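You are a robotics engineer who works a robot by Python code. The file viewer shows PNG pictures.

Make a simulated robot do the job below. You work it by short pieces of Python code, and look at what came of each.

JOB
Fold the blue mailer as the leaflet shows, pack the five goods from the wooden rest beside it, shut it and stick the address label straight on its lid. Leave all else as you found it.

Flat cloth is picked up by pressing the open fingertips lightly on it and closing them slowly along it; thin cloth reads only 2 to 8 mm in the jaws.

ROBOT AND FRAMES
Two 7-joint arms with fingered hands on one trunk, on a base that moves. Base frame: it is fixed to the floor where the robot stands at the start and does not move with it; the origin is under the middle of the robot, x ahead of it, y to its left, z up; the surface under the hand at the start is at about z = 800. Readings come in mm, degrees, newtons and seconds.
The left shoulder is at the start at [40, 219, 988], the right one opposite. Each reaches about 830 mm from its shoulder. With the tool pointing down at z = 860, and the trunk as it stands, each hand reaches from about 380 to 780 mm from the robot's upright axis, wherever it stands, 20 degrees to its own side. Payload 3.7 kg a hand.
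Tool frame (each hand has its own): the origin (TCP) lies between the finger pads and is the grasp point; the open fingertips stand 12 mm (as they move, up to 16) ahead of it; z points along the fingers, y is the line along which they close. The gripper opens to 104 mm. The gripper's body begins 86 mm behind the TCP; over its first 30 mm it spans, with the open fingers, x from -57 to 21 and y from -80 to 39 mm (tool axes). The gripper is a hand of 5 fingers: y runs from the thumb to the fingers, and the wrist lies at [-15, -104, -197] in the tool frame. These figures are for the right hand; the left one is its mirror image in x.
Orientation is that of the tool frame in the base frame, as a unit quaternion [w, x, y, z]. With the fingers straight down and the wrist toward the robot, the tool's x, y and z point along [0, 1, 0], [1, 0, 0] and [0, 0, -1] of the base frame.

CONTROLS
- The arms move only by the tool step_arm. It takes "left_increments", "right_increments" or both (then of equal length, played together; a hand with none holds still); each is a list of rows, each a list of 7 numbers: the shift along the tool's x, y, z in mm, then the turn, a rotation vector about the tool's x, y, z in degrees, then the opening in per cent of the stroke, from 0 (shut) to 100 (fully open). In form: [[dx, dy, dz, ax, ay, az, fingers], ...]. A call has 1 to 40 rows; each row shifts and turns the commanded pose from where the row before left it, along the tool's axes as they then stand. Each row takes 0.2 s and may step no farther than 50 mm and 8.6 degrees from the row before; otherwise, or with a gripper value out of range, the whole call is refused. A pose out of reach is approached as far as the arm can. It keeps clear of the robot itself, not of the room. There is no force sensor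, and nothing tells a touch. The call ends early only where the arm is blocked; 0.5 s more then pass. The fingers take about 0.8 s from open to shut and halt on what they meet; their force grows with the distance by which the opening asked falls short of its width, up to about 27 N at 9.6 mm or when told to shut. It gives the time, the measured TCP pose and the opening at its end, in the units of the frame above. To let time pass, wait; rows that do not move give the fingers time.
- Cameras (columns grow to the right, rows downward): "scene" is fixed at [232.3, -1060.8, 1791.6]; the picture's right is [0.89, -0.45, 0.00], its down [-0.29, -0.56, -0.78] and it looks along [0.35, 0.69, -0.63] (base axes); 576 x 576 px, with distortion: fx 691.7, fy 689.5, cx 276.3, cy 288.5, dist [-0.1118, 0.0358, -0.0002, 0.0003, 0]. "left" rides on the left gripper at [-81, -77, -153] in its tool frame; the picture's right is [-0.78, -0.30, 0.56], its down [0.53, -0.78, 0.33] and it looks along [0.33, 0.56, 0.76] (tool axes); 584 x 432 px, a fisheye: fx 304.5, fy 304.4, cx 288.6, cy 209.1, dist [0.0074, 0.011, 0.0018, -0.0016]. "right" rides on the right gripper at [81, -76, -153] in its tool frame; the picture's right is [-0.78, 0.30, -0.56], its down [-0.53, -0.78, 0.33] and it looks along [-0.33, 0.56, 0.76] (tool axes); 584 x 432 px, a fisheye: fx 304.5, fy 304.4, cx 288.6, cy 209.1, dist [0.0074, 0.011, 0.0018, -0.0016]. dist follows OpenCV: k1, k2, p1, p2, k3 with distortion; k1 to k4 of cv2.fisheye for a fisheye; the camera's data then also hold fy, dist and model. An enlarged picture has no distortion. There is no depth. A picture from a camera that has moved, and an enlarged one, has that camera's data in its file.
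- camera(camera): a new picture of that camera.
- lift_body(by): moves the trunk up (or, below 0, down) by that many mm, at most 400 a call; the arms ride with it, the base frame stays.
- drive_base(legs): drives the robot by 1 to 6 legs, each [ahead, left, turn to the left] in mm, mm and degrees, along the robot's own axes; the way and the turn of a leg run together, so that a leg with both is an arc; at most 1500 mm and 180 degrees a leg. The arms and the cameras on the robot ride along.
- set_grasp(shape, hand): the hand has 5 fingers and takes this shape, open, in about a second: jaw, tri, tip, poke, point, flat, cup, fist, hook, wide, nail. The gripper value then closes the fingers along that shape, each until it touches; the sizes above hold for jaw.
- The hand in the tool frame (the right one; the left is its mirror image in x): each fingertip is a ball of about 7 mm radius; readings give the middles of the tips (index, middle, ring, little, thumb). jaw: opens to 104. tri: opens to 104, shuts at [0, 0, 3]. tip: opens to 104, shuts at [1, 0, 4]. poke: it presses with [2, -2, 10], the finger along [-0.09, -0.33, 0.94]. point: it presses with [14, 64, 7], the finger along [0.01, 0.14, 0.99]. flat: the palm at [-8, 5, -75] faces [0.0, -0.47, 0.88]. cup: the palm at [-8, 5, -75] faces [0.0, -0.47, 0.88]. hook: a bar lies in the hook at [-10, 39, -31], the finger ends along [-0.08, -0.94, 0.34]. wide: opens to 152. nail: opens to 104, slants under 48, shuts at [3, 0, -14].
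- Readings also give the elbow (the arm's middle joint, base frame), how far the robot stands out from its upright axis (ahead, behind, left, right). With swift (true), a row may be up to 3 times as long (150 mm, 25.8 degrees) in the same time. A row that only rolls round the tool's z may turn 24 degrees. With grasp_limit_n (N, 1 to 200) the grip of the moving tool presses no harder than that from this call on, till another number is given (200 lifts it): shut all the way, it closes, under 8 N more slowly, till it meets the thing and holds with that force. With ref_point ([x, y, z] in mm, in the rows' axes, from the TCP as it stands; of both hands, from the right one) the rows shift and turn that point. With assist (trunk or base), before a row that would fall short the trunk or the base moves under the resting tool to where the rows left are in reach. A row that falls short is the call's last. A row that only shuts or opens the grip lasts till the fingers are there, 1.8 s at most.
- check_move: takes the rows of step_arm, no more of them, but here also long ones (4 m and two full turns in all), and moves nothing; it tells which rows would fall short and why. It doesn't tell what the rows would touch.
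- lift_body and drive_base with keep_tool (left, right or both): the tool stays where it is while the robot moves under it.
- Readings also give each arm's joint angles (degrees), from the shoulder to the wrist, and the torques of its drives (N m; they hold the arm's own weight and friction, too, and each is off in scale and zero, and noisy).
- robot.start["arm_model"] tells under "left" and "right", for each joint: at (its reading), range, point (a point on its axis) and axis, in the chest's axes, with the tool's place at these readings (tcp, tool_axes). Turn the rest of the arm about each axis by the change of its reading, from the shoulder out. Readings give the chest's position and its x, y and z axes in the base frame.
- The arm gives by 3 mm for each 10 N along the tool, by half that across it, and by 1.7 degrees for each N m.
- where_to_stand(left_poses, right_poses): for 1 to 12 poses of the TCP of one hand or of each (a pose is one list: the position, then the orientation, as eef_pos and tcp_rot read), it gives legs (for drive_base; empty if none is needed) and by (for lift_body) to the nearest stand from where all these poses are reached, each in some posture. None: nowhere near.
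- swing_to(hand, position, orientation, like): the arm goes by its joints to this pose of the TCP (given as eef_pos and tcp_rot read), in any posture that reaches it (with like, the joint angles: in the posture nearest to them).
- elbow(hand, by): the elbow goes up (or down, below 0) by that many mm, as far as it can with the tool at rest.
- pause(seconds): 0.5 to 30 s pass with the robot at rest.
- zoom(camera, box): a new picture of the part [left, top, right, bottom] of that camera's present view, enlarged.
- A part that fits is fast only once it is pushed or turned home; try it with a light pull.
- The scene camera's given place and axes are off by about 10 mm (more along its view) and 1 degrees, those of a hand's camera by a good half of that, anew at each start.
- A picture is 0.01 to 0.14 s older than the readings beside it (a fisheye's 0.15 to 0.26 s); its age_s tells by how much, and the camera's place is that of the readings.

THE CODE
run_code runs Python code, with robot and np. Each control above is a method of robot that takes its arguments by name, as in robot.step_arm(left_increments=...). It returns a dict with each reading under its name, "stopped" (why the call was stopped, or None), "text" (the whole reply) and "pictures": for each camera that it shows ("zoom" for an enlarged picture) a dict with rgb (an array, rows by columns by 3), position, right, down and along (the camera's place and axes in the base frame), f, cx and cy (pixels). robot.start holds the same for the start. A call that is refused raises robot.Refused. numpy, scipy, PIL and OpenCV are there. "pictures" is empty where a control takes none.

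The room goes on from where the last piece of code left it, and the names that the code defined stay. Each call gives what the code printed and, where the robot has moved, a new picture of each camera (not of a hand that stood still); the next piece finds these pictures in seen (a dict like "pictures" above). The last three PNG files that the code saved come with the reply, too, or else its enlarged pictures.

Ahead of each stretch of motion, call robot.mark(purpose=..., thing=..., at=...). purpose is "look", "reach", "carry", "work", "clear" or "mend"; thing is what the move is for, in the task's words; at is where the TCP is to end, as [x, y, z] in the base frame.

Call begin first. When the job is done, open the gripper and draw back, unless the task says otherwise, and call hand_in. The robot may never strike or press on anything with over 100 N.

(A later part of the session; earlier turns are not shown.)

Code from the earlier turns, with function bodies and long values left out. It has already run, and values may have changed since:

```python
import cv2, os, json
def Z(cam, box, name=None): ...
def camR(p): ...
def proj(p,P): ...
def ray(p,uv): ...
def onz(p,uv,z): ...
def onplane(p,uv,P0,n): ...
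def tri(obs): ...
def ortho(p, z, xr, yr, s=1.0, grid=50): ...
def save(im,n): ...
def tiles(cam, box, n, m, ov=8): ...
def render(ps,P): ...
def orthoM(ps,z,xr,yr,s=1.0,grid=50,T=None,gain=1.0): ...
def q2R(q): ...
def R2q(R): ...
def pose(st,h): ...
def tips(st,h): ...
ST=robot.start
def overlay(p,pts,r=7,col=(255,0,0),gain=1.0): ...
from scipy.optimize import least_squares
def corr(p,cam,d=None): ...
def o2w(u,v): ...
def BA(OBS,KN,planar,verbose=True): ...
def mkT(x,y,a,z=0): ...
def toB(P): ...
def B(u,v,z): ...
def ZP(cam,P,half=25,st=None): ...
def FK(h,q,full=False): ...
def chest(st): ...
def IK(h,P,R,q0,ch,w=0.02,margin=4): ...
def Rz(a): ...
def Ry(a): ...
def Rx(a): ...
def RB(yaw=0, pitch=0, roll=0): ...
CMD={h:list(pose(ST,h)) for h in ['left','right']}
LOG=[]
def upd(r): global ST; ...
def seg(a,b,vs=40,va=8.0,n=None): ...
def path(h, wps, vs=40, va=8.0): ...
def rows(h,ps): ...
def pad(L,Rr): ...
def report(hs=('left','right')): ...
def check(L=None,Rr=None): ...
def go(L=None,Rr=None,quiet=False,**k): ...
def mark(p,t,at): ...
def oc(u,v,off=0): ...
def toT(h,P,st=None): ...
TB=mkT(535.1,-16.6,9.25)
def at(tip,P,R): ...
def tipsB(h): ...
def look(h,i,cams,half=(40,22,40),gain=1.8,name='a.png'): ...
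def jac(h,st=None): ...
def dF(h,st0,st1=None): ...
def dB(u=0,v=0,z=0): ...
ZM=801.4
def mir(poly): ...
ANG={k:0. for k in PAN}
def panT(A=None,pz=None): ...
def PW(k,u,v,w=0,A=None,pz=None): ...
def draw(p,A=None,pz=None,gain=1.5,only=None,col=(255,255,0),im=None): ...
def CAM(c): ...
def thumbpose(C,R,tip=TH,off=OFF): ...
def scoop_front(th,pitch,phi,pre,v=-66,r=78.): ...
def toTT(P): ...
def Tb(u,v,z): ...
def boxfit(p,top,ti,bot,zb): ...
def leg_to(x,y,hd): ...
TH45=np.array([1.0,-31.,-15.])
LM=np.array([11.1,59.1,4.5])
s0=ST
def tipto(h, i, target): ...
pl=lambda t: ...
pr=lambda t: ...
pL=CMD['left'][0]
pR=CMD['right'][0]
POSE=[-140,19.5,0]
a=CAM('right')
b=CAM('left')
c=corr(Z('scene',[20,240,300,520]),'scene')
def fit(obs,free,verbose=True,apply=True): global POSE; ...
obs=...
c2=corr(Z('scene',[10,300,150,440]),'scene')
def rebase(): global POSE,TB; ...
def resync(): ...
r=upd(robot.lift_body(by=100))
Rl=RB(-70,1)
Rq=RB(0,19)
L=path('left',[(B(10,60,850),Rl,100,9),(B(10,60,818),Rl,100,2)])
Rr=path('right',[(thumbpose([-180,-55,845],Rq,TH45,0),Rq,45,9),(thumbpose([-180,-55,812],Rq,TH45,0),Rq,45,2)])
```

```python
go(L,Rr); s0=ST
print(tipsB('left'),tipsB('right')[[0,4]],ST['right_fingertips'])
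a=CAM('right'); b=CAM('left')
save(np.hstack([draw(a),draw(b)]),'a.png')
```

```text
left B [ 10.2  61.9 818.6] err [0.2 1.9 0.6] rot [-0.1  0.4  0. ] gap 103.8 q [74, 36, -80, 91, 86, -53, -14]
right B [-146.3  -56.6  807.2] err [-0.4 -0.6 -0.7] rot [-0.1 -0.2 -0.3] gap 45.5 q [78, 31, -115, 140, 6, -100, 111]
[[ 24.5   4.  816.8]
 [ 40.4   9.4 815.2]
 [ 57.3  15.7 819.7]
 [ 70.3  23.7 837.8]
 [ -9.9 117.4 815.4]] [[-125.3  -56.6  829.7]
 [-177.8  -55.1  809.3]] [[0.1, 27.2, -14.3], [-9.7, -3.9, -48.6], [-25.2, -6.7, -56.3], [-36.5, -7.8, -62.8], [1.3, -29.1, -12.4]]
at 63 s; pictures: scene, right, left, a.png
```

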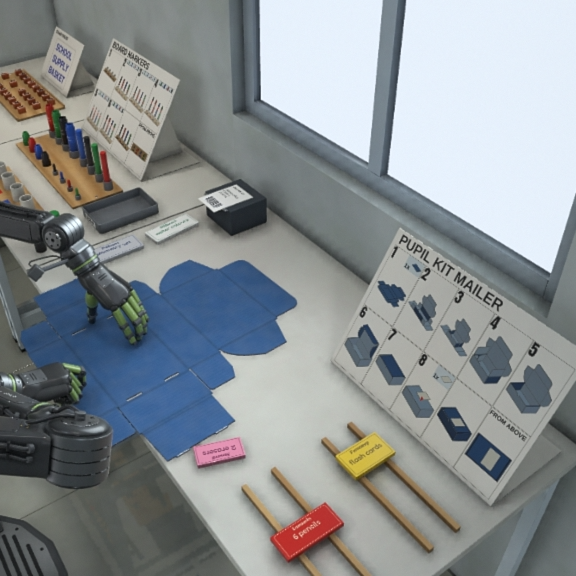

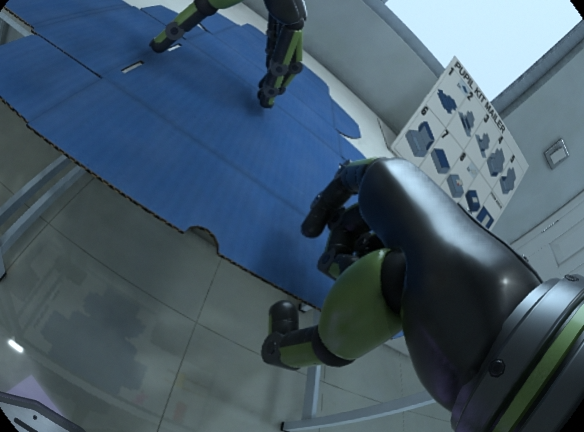

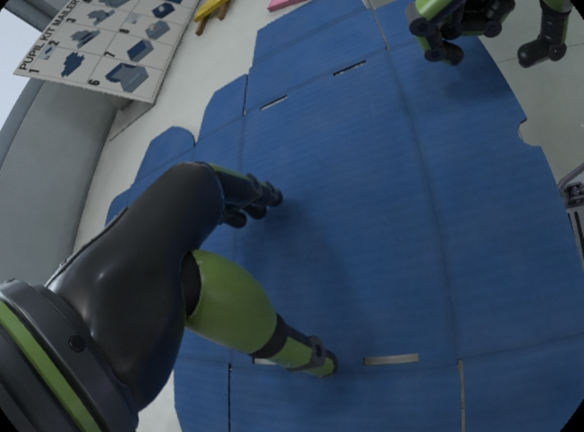

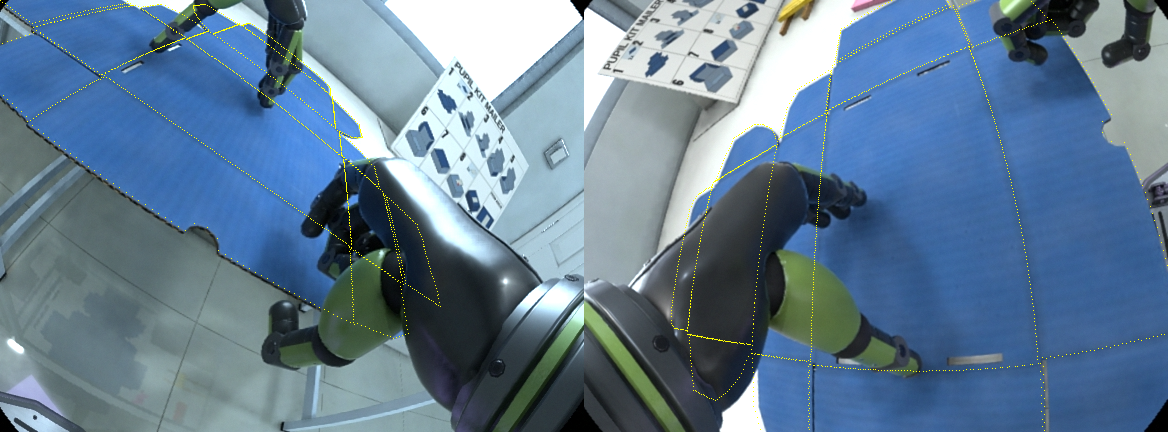

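```python
THn=np.array(ST['right_fingertips'][4])
def fw(th,pitch,r=68,v=-55,n=1):
    t=np.radians(th); Cc=[-79.5-r*np.cos(t)-8*np.sin(t),v,ZM+r*np.sin(t)-8*np.cos(t)]; R=RB(0,pitch)
    return (thumbpose(Cc,R,THn,np.array([.5,.5,.5])),R,45,n)
L=path('left',[(tipto('left',1,(40.4,9.4,807.3)),None,None,2)])
w=[(thumbpose([-174,-55,792],Rq,THn,0),Rq,45,1),(thumbpose([-150,-55,791.5],Rq,THn,0),Rq,45,2)]
w+=[fw(th,p) for th,p in [(8,19),(20,18),(33,16),(46,14),(59,12),(72,10),(85,8),(96,6),(104,5),(110,5)]]
Rr=path('right',w); check(L,Rr)
mark('work','blue mailer',Rr[-1][0])
go(L,Rr); print(tipsB('right')[[0,4]],dF('left',s0))
ANG['front']=110
def views(name='a.png',box=[10,200,330,520],gain=1.4):
    a=CAM('right'); b=CAM('left'); c=corr(Z('scene',box),'scene')
    save(np.hstack([np.vstack([draw(a,gain=gain),draw(b,gain=gain)]),cv2.resize(draw(c,gain=gain),(864,864),interpolation=cv2.INTER_CUBIC)]),name); return a,b,c
a,b,c=views()
```

```text
every row is in reach
left fingertips at the last pose, as now bent (base frame): [[428.0, -14.0, 809.0], [443.0, -5.0, 808.0], [458.0, 3.0, 812.0], [469.0, 14.0, 831.0], [371.0, 89.0, 808.0]]
right fingertips at the last pose, as now bent (base frame): [[409.0, -77.0, 875.0], [378.0, -94.0, 906.0], [377.0, -110.0, 914.0], [378.0, -122.0, 921.0], [354.0, -89.0, 869.0]]
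left B [ 13.1  59.9 814.3] err [ 3.1 -0.1  4.2] rot [-0.3 -0.2  0. ] gap 95.8 q [73, 35, -81, 90, 85, -52, -14]
right B [-35.7 -55.4 859.3] err [-2.5  0.4  0.6] rot [ 0.2 -0.2  0.1] gap 46.0 q [91, 33, -100, 117, 43, -77, 88]
[[ -7.9 -54.6 876.5]
 [-67.9 -53.7 870.5]] [-2.3 -1.4 -5.6]
at 68 s; pictures: scene, right, left, a.png
```

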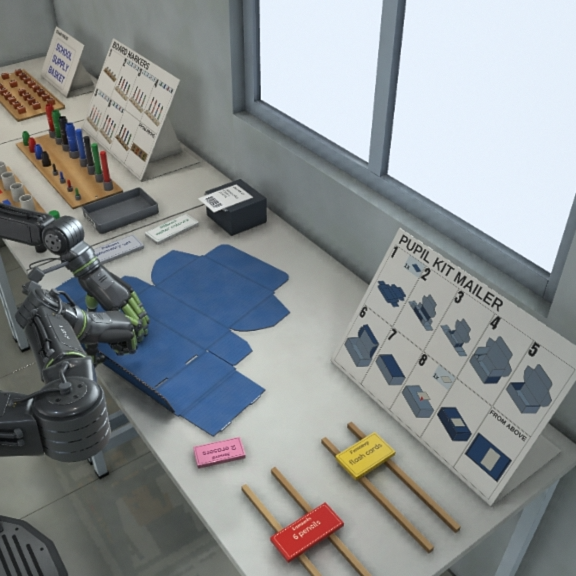

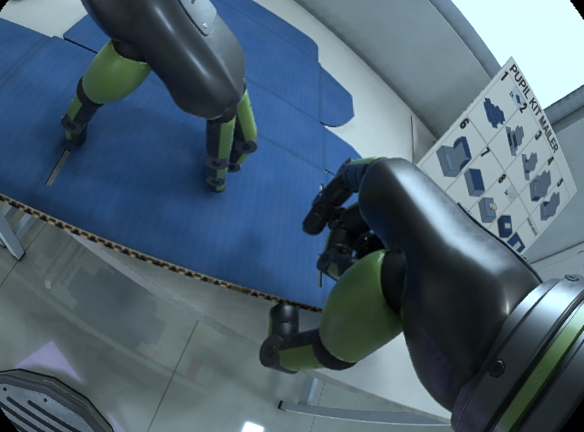

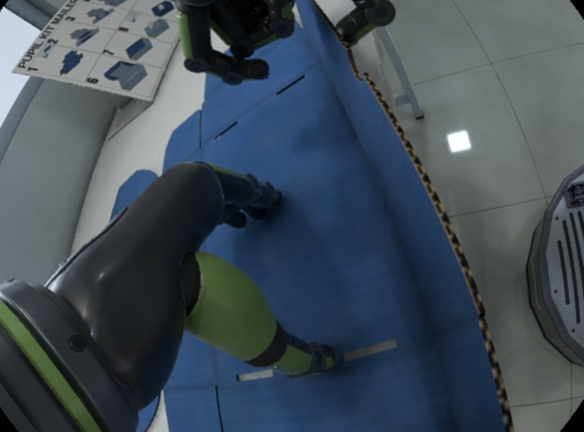

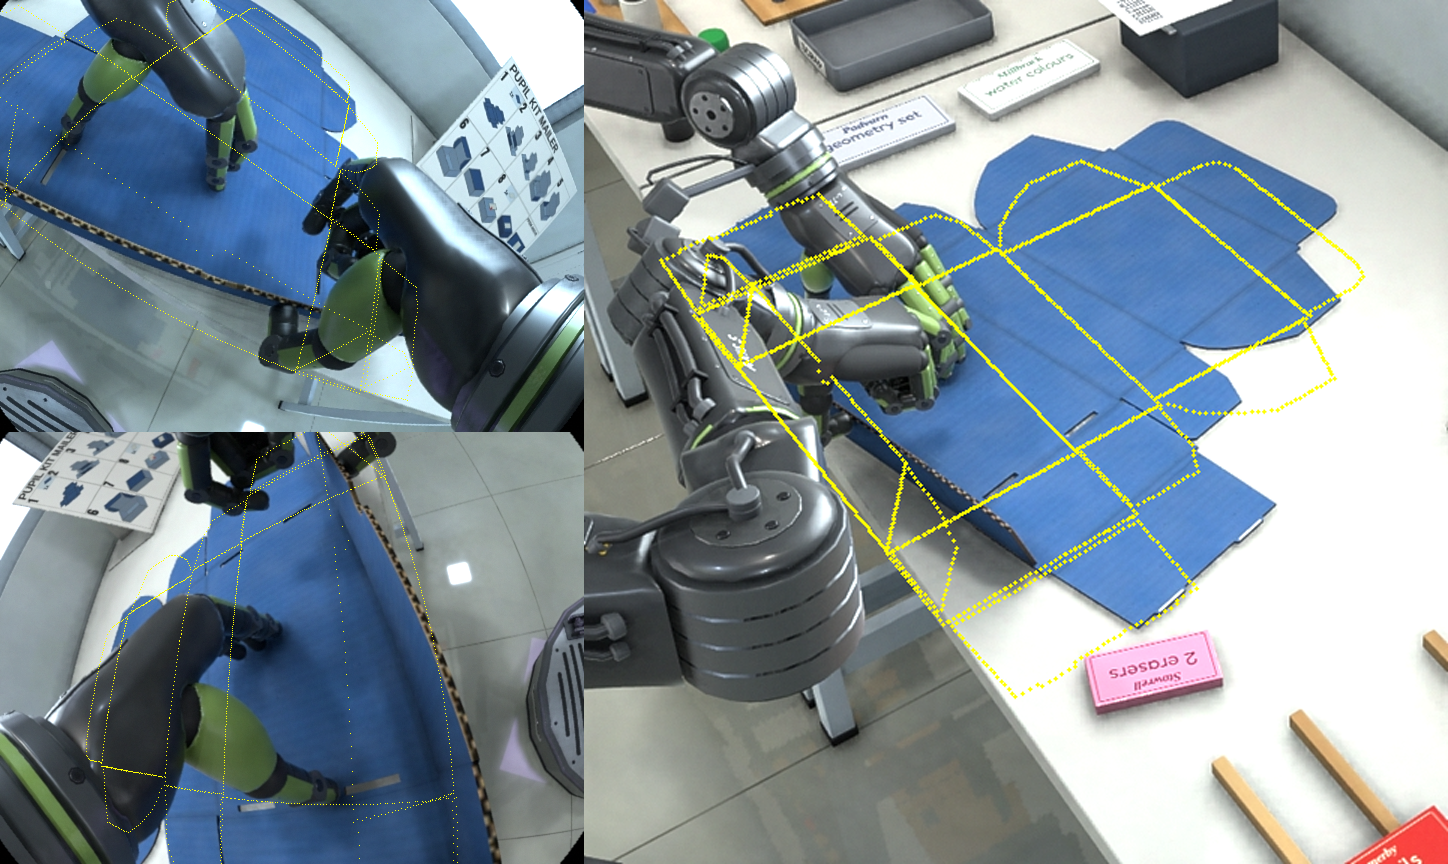

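```python
def cs(x,y): return ((x-584)/1.5,y/1.5)
obs=[(c,cs(1275,504),'iR',(73.6,-285.5,1)),(c,cs(1135,626),'iR',(-73.6,-285.5,1)),(c,cs(1341,297),'fR',(282.5,-182,1)),(c,cs(1032,135),'fL',(282.5,182,1)),(c,cs(1084,421),'floor',(42,-117.4,1)),
 (b,(358,77),'front',(-158,11)),(b,(482,316),'front',(-158,121)),(a,(57,167),'floor',(-42,117.4,1))]
fit(obs[:5]+obs[5:7],['u','v','yaw','front'])
a,b,c=views()
print(ST['right_joint torques'],ST['left_joint torques'],ST['left_fingertips'])
```

```text
{'u': 32.6, 'v': 5.5, 'yaw': 12.2, 'front': 73.5} res [1.  1.6 0.5 1.5 3.2 1.5 1.6]
[17.82, 0.78, 7.34, 0.32, -1.45, 0.8, 0.24] [11.77, 1.21, 4.98, 2.76, 0.34, -0.03, 0.0] [[-6.4, 59.2, 2.8], [10.2, 58.3, 4.3], [28.4, 59.5, -0.3], [43.2, 56.7, -18.6], [-1.2, -59.8, 1.5]]
at 71 s; pictures: a.png
```

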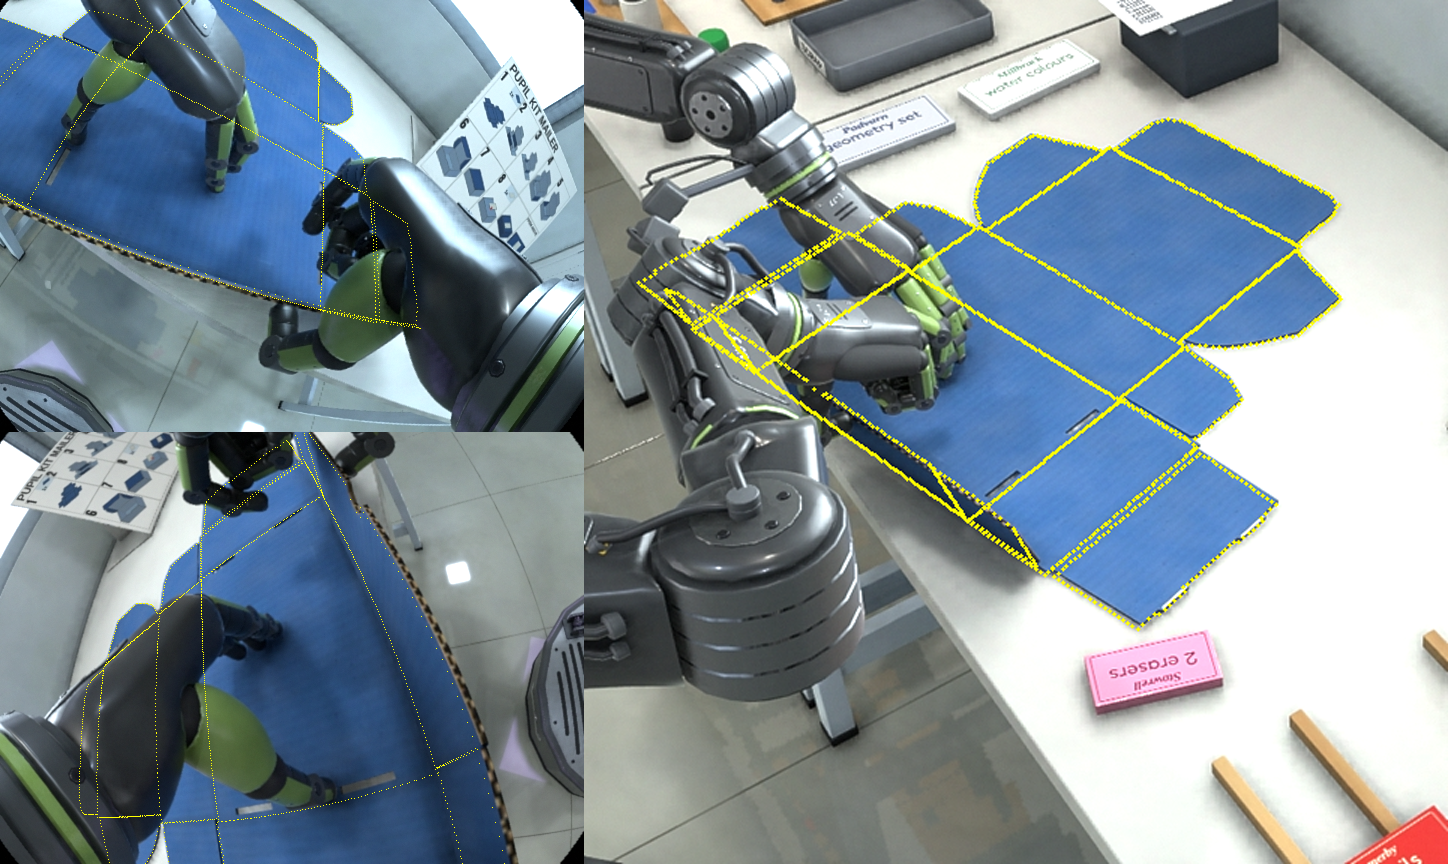

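```python
rebase(); s1=ST
print(tipsB('right')[[0,4]],tipsB('left'))
mark('mend','blue mailer',CMD['right'][0]+dB(-28,0,-12))
go(None,path('right',[(CMD['right'][0]+dB(-14,0,-4),None,None,1),(CMD['right'][0]+dB(-28,0,-12),None,None,2)]))
print(tipsB('right')[[0,4]],dF('right',ST,s1),ST['right_joint torques'])
ANG['front']=55
a,b,c=views()
```

```text
[[ -52.3  -50.1  876.5]
 [-110.8  -36.6  870.5]] [[ -5.8  -2.3 812.9]
 [ 10.5   0.8 811.4]
 [ 28.7   2.2 816. ]
 [ 42.9   7.4 834.3]
 [-16.8 116.3 811.4]]
right B [-106.1  -43.3  845.9] err [-0.8  2.7 -0.8] rot [ 0.2 -0.2 -0.1] gap 46.0 q [89, 34, -101, 123, 40, -79, 92]
[[ -78.8  -48.5  863.1]
 [-137.   -34.6  857.9]] [3.8 2.6 0.3] [16.57, 1.34, 6.36, 0.57, -0.92, 0.04, -0.07]
at 75 s; pictures: scene, right, left, a.png
```

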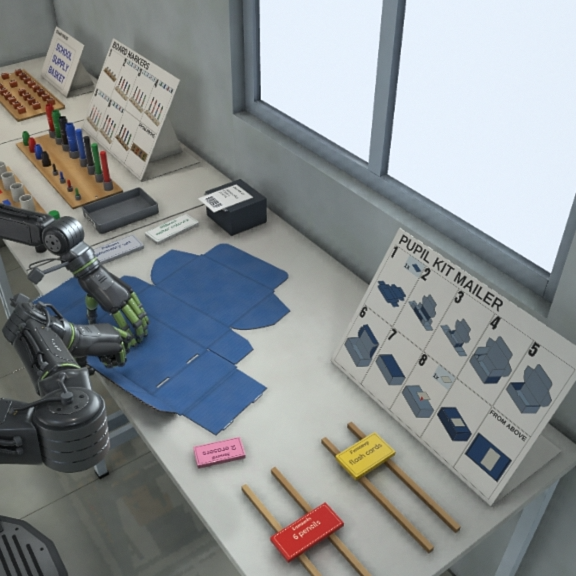

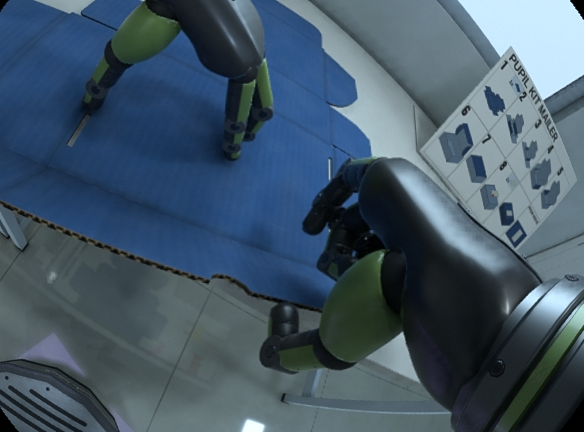

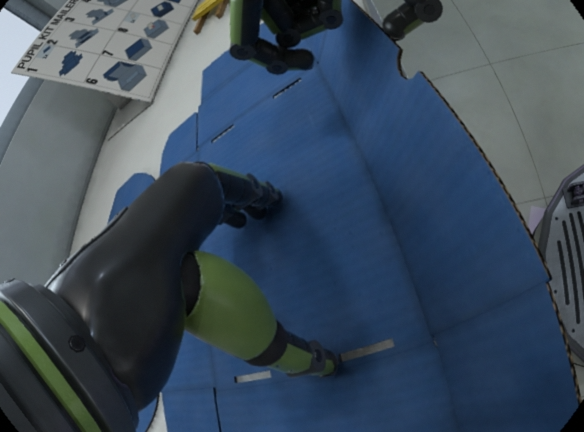

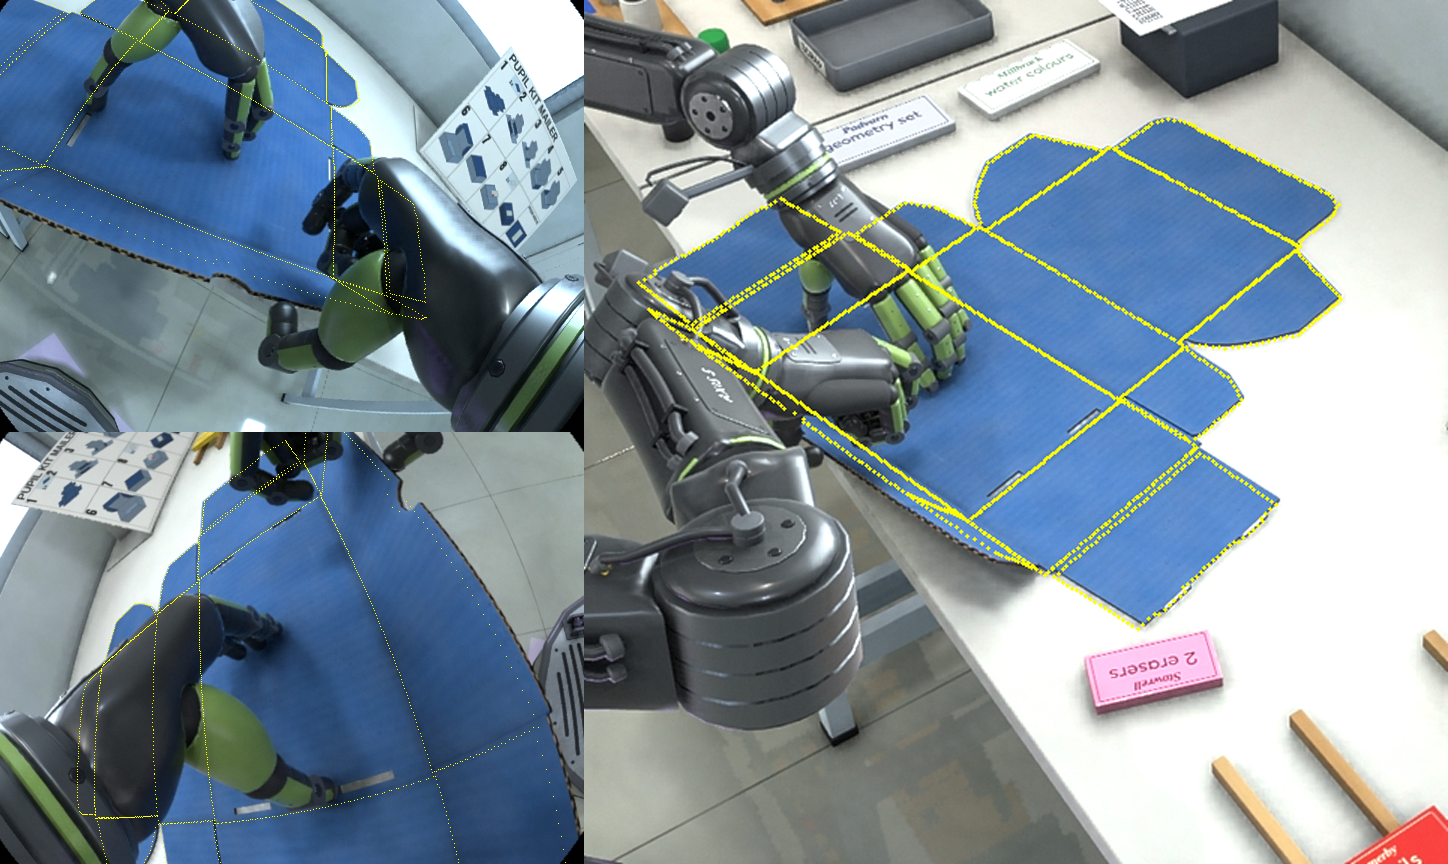

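```python
obs=[(b,(421,73),'front',(-158,11)),(b,(549,281),'front',(-158,121)),(a,(211,278),'front',(-158,11)),(a,(247,294),'front',(-158,-11))]
fit(obs,['front'])
ps=look('right',4,['right','scene','left'],half=(35,20,35))
for l in LOG: print(l['t'],l['right_joint angles'],l['right_joint torques'])
```

```text
{'front': 48.6} res [1.3 2.4 2.2 1.6]
0.9 [120.5, 24.4, -75.1, 118.5, 90.6, -103.5, 93.5] [13.76, 1.09, 5.0, -3.29, -0.83, 0.03, -0.06]
3.8 [103.8, 45.0, -90.6, 134.0, 66.8, -83.5, 81.7] [14.25, 0.19, 5.34, -1.16, -0.73, 0.21, -0.08]
5.2 [94.4, 46.4, -97.5, 140.9, 42.3, -82.9, 90.5] [12.77, 1.15, 4.95, 0.21, -1.02, 0.19, -0.03]
5.7 [94.0, 46.3, -97.8, 140.8, 41.6, -82.9, 90.6] [12.83, 0.83, 4.96, -0.02, -0.65, 0.11, -0.07]
6.3 [94.8, 46.2, -98.8, 140.1, 41.9, -81.8, 90.6] [12.54, 0.74, 4.64, -0.5, -0.62, -0.02, -0.07]
7.4 [94.7, 45.7, -98.4, 137.6, 42.7, -80.4, 89.0] [12.11, 0.66, 4.16, -1.5, -1.03, 0.17, -0.04]
8.5 [96.7, 45.9, -96.2, 137.5, 46.0, -81.2, 87.7] [13.8, 1.25, 5.53, -0.03, -1.02, 0.1, -0.02]
11.4 [94.0, 46.6, -98.1, 142.8, 29.2, -84.3, 93.1] [13.44, 0.73, 5.04, 0.81, -1.11, -0.01, 0.04]
31.2 [93.9, 46.6, -98.1, 142.8, 29.1, -84.3, 93.1] [13.72, 0.91, 5.26, 0.45, -1.08, -0.01, 0.02]
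35.5 [94.0, 46.6, -98.1, 142.9, 29.1, -84.5, 93.2] [13.31, 1.12, 5.34, -0.04, -1.11, 0.04, -0.05]
38.0 [93.8, 46.6, -98.2, 142.8, 28.9, -84.4, 93.2] [13.44, 0.38, 5.28, 0.05, -1.12, 0.0, 0.0]
47.3 [95.3, 27.9, -94.2, 53.5, 80.6, -61.2, 26.6] [23.0, 0.99, 5.16, 0.13, -0.34, 0.8, 0.03]
49.2 [96.3, 33.4, -95.4, 71.6, 74.7, -63.4, 40.7] [19.48, 0.22, 6.06, -0.39, -0.13, 0.49, -0.14]
51.0 [99.5, 48.7, -97.7, 104.1, 67.9, -68.5, 58.5] [14.77, 0.91, 5.41, -0.39, 0.11, -0.15, -0.16]
57.7 [99.7, 48.6, -97.9, 104.0, 68.4, -68.8, 58.3] [17.58, 0.41, 6.92, -0.71, -0.5, 0.37, -0.09]
63.1 [78.1, 30.8, -115.1, 140.2, 6.4, -100.2, 110.6] [12.72, 1.04, 4.5, 2.95, -0.86, -0.25, 0.04]
66.2 [90.7, 32.8, -100.1, 117.3, 43.1, -76.6, 88.5] [17.82, 0.78, 7.34, 0.32, -1.45, 0.8, 0.24]
73.0 [88.7, 34.4, -101.1, 122.9, 39.6, -79.3, 92.2] [16.57, 1.34, 6.36, 0.57, -0.92, 0.04, -0.07]
at 75 s; pictures: a.png
```

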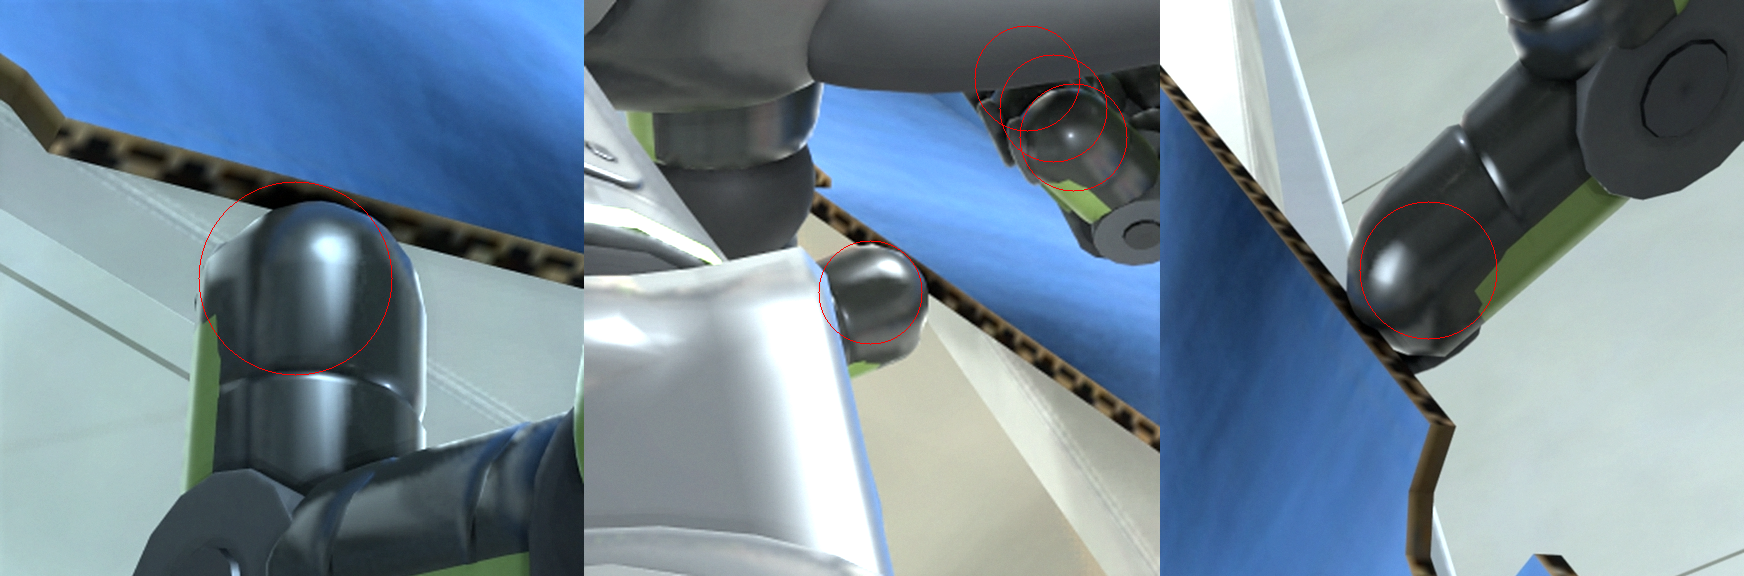

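```python
s2=ST
Rl=RB(-82,-0.5)
pm=B(30,-2,809.4)
L=path('left',[(CMD['left'][0]+dB(8,0,8),None,None,1),(at(LM,pm+[0,0,3],Rl),Rl,None,1),(at(LM,pm+[0,0,-7.5],Rl),Rl,None,2)])
go(L,None); print(tipsB('left'),dF('left',s0))
THn=np.array([1.,-29.5,-13.])
def fw(th,pitch,r=68,v=-32,yaw=-8,n=1):
    t=np.radians(th); Cc=[-79.5-r*np.cos(t)-8*np.sin(t),v,ZM+r*np.sin(t)-8*np.cos(t)]; R=RB(yaw,pitch)
    return (thumbpose(Cc,R,THn,np.array([1,-1,0.])),R,45,n)
w=[fw(th,5,r,v,y) for th,r,v,y in [(52,74,-35,-12),(62,72,-34,-11),(73,71,-34,-10),(84,70,-34,-9),(95,69,-34,-8),(104,68,-34,-8),(112,67,-34,-8),(118,66,-34,-8)]]
Rr=path('right',w); mark('work','blue mailer',Rr[-1][0])
go(None,Rr); print(tipsB('right')[[0,4]],dF('right',s2),dF('left',s0))
ANG['front']=118
a,b,c=views()
```

```text
left B [ 12.7  55.1 813.8] err [1.9 0.2 6.9] rot [-1.  -0.2  0.2] gap 97.8 q [73, 33, -80, 84, 87, -54, -19]
[[ 14.7  -4.4 811.5]
 [ 31.6  -1.4 811.3]
 [ 49.2   0.3 814.7]
 [ 63.4   5.3 833. ]
 [  3.5 114.4 812. ]] [-1.1 -0.5 -7.9]
right B [-25.2 -39.6 855. ] err [-0.7  0.6  1.9] rot [ 0.   0.3 -0.1] gap 46.3 q [91, 28, -100, 104, 46, -68, 79]
[[  2.5 -42.7 872. ]
 [-56.5 -34.4 867.7]] [-0.9 -0.1  2.5] [-2.3  2.5 -7.3]
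at 78 s; pictures: scene, right, left, a.png
```

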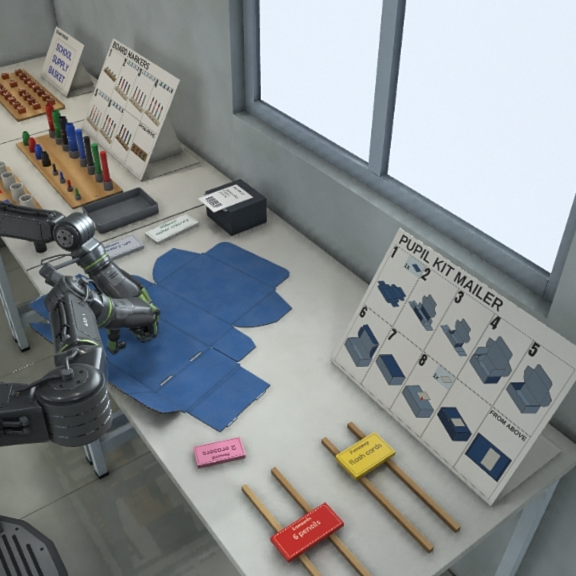

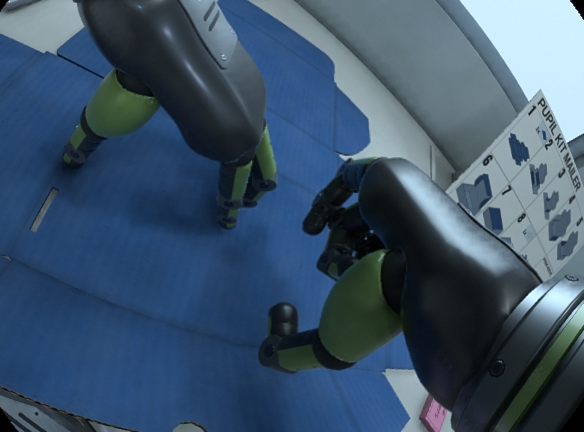

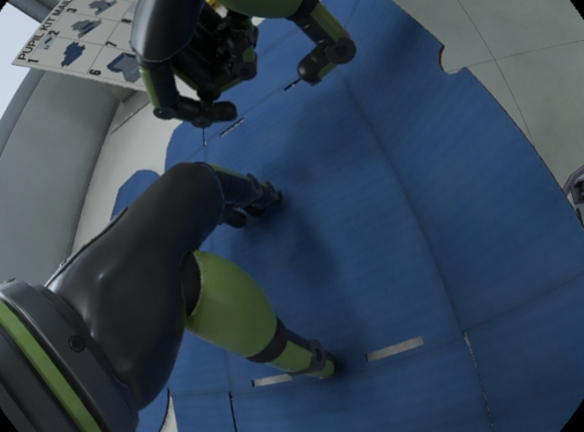

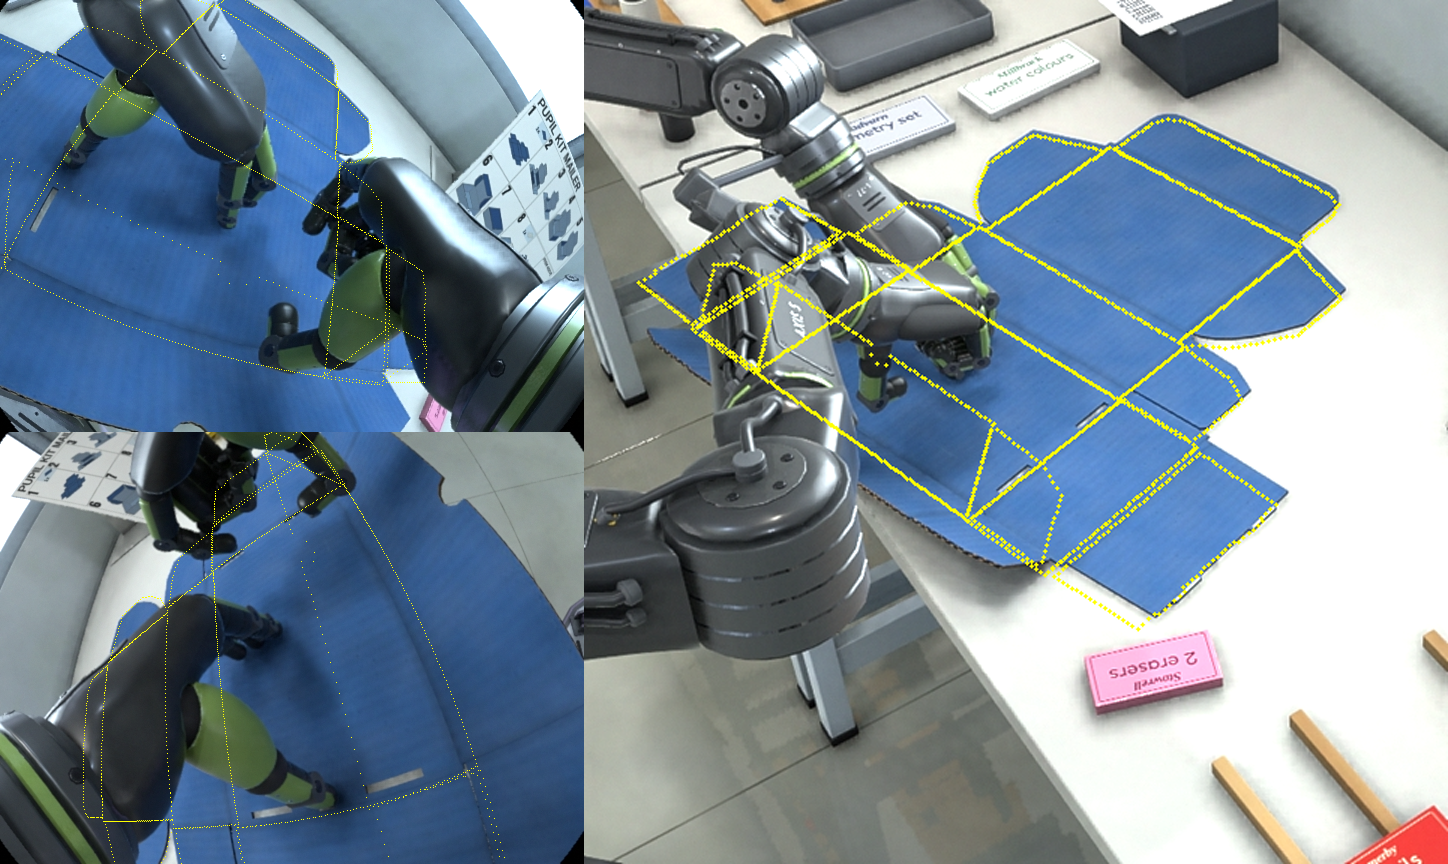

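```python
obs=[(c,cs(1287,492),'iR',(73.6,-285.5,1)),(c,cs(1155,616),'iR',(-73.6,-285.5,1)),(c,cs(1345,291),'fR',(282.5,-182,1)),(c,cs(1034,130),'fL',(282.5,182,1)),(c,cs(1091,415),'floor',(42,-117.4,1)),
 (b,(468,68),'front',(-158,11)),(b,(440,45),'front',(-158,-11)),(a,(44,209),'floor',(-42,117.4,1)),(b,(395,349),'floor',(-42,117.4,1)),(b,(467,332),'floor',(-79.5,121,1))]
ANG['front']=40
fit(obs,['u','v','yaw','front']); rebase()
a,b,c=views(); print(tipsB('left'),tipsB('right')[[0,4]]); print(toTT(TB[:3,3]),np.degrees(np.arctan2(TB[1,0],TB[0,0]))-9.25)
```

```text
{'u': 8.8, 'v': -1.7, 'yaw': 1.0, 'front': 37.9} res [0.4 1.  2.4 0.6 0.4 1.4 2.9 1.1 1.1 2.1]
[[  5.4  -6.4 811. ]
 [ 23.   -5.5 810.5]
 [ 40.   -2.5 814.1]
 [ 54.3   2.2 832.3]
 [ -3.2 112.6 811.3]] [[ -7.  -40.8 872. ]
 [-65.9 -31.5 867.7]]
[-87.9  23.6   0. ] 16.039775141171347
at 78 s; pictures: a.png
```

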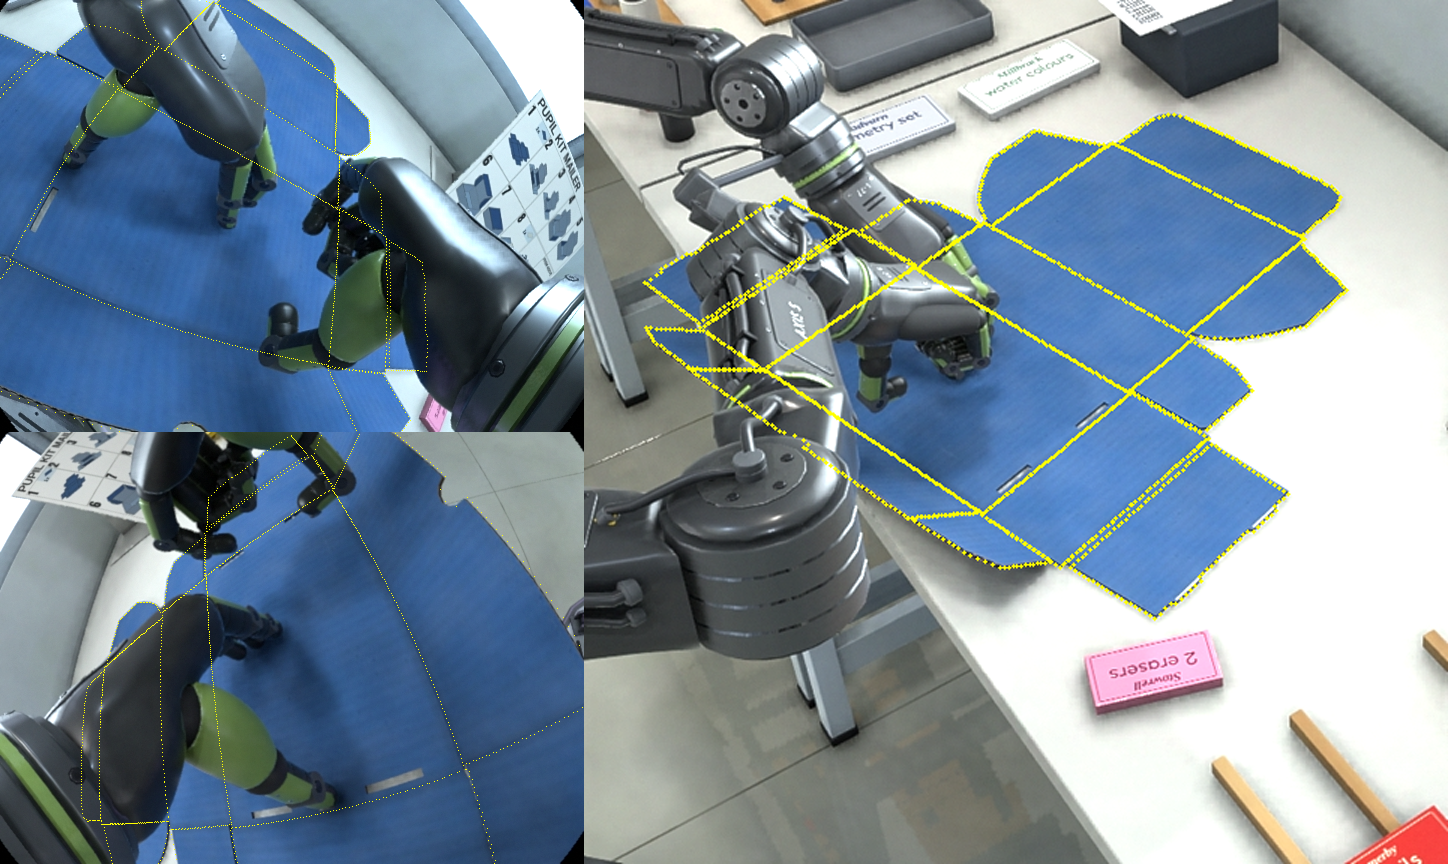

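```python
Rq=RB(-8,8); offR=np.array([1,-0.5,-1.5])
def fw(th,pitch=8,r=66,v=-40,yaw=-8,n=1):
    t=np.radians(th); Cc=[-79.5-r*np.cos(t)-8*np.sin(t),v,ZM+r*np.sin(t)-8*np.cos(t)]; R=RB(yaw,pitch)
    return (thumbpose(Cc,R,THn,offR),R,45,n)
tp=lambda c,n=1:(thumbpose(c,Rq,THn,offR),Rq,45,n)
w=[tp([-140,-40,874],3),tp([-160,-40,858]),tp([-160,-40,838]),tp([-146,-40,830])]+[fw(t) for t in (40,51,62,73,84,95)]
Rr=path('right',w); L=path('left',[(CMD['left'][0]+dB(z=-3),None,None)])
check(L,Rr); mark('work','blue mailer',Rr[-1][0])
go(L,Rr); print(tipsB('right')[[0,4]],dF('right',s2),dF('left',s0),tipsB('left'),ST['left_fingertips'])
ANG['front']=95
a,b,c=views()
```

```text
every row is in reach
left fingertips at the last pose, as now bent (base frame): [[449.0, -8.0, 801.0], [465.0, -1.0, 801.0], [478.0, 9.0, 804.0], [490.0, 20.0, 823.0], [391.0, 96.0, 804.0]]
right fingertips at the last pose, as now bent (base frame): [[445.0, -62.0, 876.0], [411.0, -82.0, 904.0], [412.0, -99.0, 912.0], [414.0, -111.0, 918.0], [387.0, -79.0, 868.0]]
left B [  5.1  53.5 812.3] err [ 2.1 -3.2  8.4] rot [-1.7 -0.4  0. ] gap 103.2 q [73, 33, -79, 84, 87, -53, -19]
right B [-52.1 -46.  857.7] err [-1.9 -0.2  0.1] rot [-0.2 -0.2  0.1] gap 47.2 q [91, 32, -101, 111, 41, -68, 82]
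[[-25.4 -48.9 876.3]
 [-84.8 -40.2 867.4]] [ 3.  -0.5  3.2] [ -2.9   5.9 -10.6] [[  6.   -6.1 810.8]
 [ 23.2  -2.8 810.1]
 [ 40.5  -2.1 814. ]
 [ 54.8   2.9 832.3]
 [ -2.8 112.9 809.7]] [[-6.4, 59.2, 2.8], [11.1, 58.0, 3.5], [28.4, 59.5, -0.3], [43.2, 56.7, -18.6], [-0.7, -60.0, 1.3]]
at 81 s; pictures: scene, right, left, a.png
```

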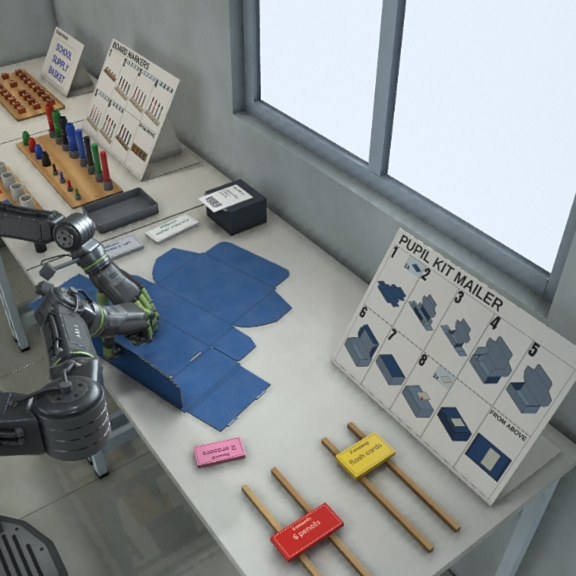

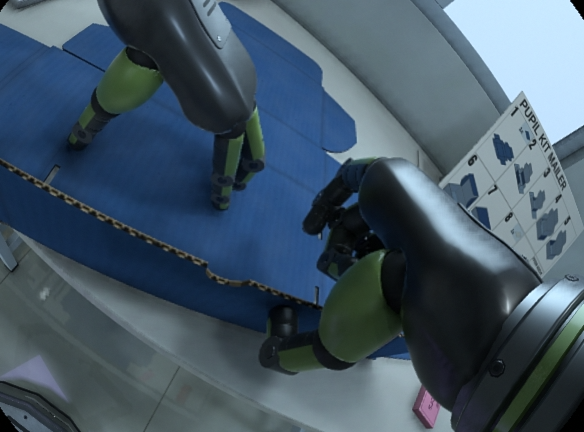

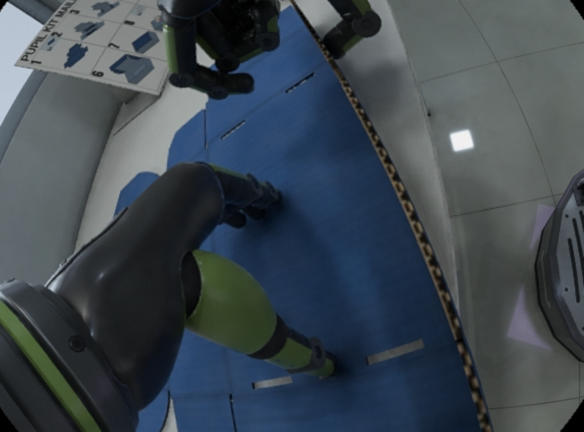

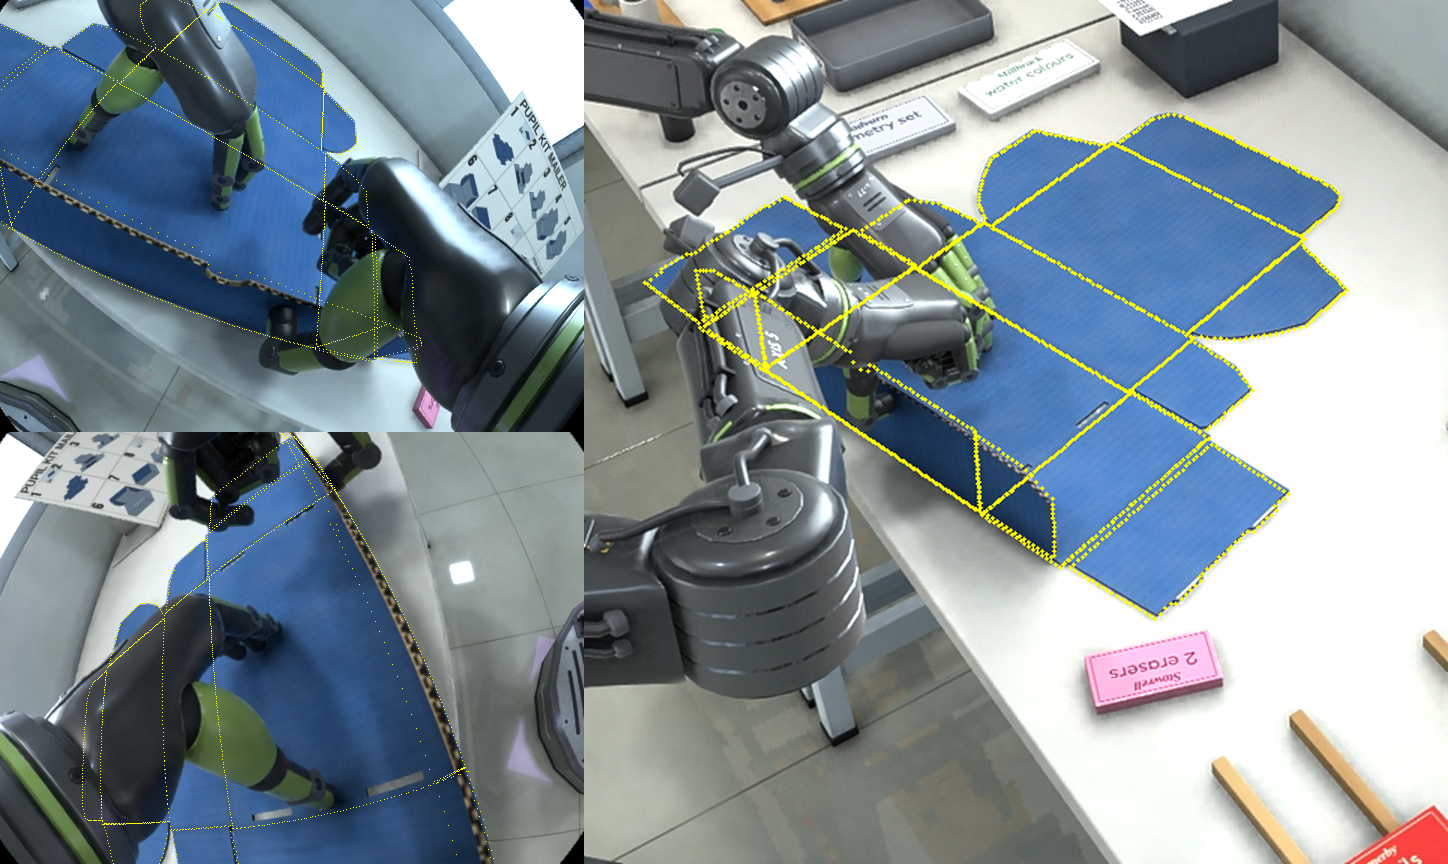

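```python
offR=np.array([2.5,-0.5,-1.5])
Rr=path('right',[fw(t) for t in (105,115,125,133)]); mark('work','blue mailer',Rr[-1][0])
go(None,Rr); print(tipsB('right')[[0,4]],dF('right',s2),ST['right_joint torques'])
ANG['front']=132
a,b,c=views()
```

```text
right B [-10.  -46.7 846.4] err [-2.8 -0.9  1.5] rot [-0.2 -0.2 -0. ] gap 45.2 q [89, 27, -100, 100, 42, -64, 78]
[[ 16.6 -49.6 865. ]
 [-41.9 -41.7 857. ]] [ 2.6  1.  -0.6] [17.74, 0.68, 6.3, 0.07, -1.03, 0.39, 0.11]
at 83 s; pictures: scene, right, left, a.png
```

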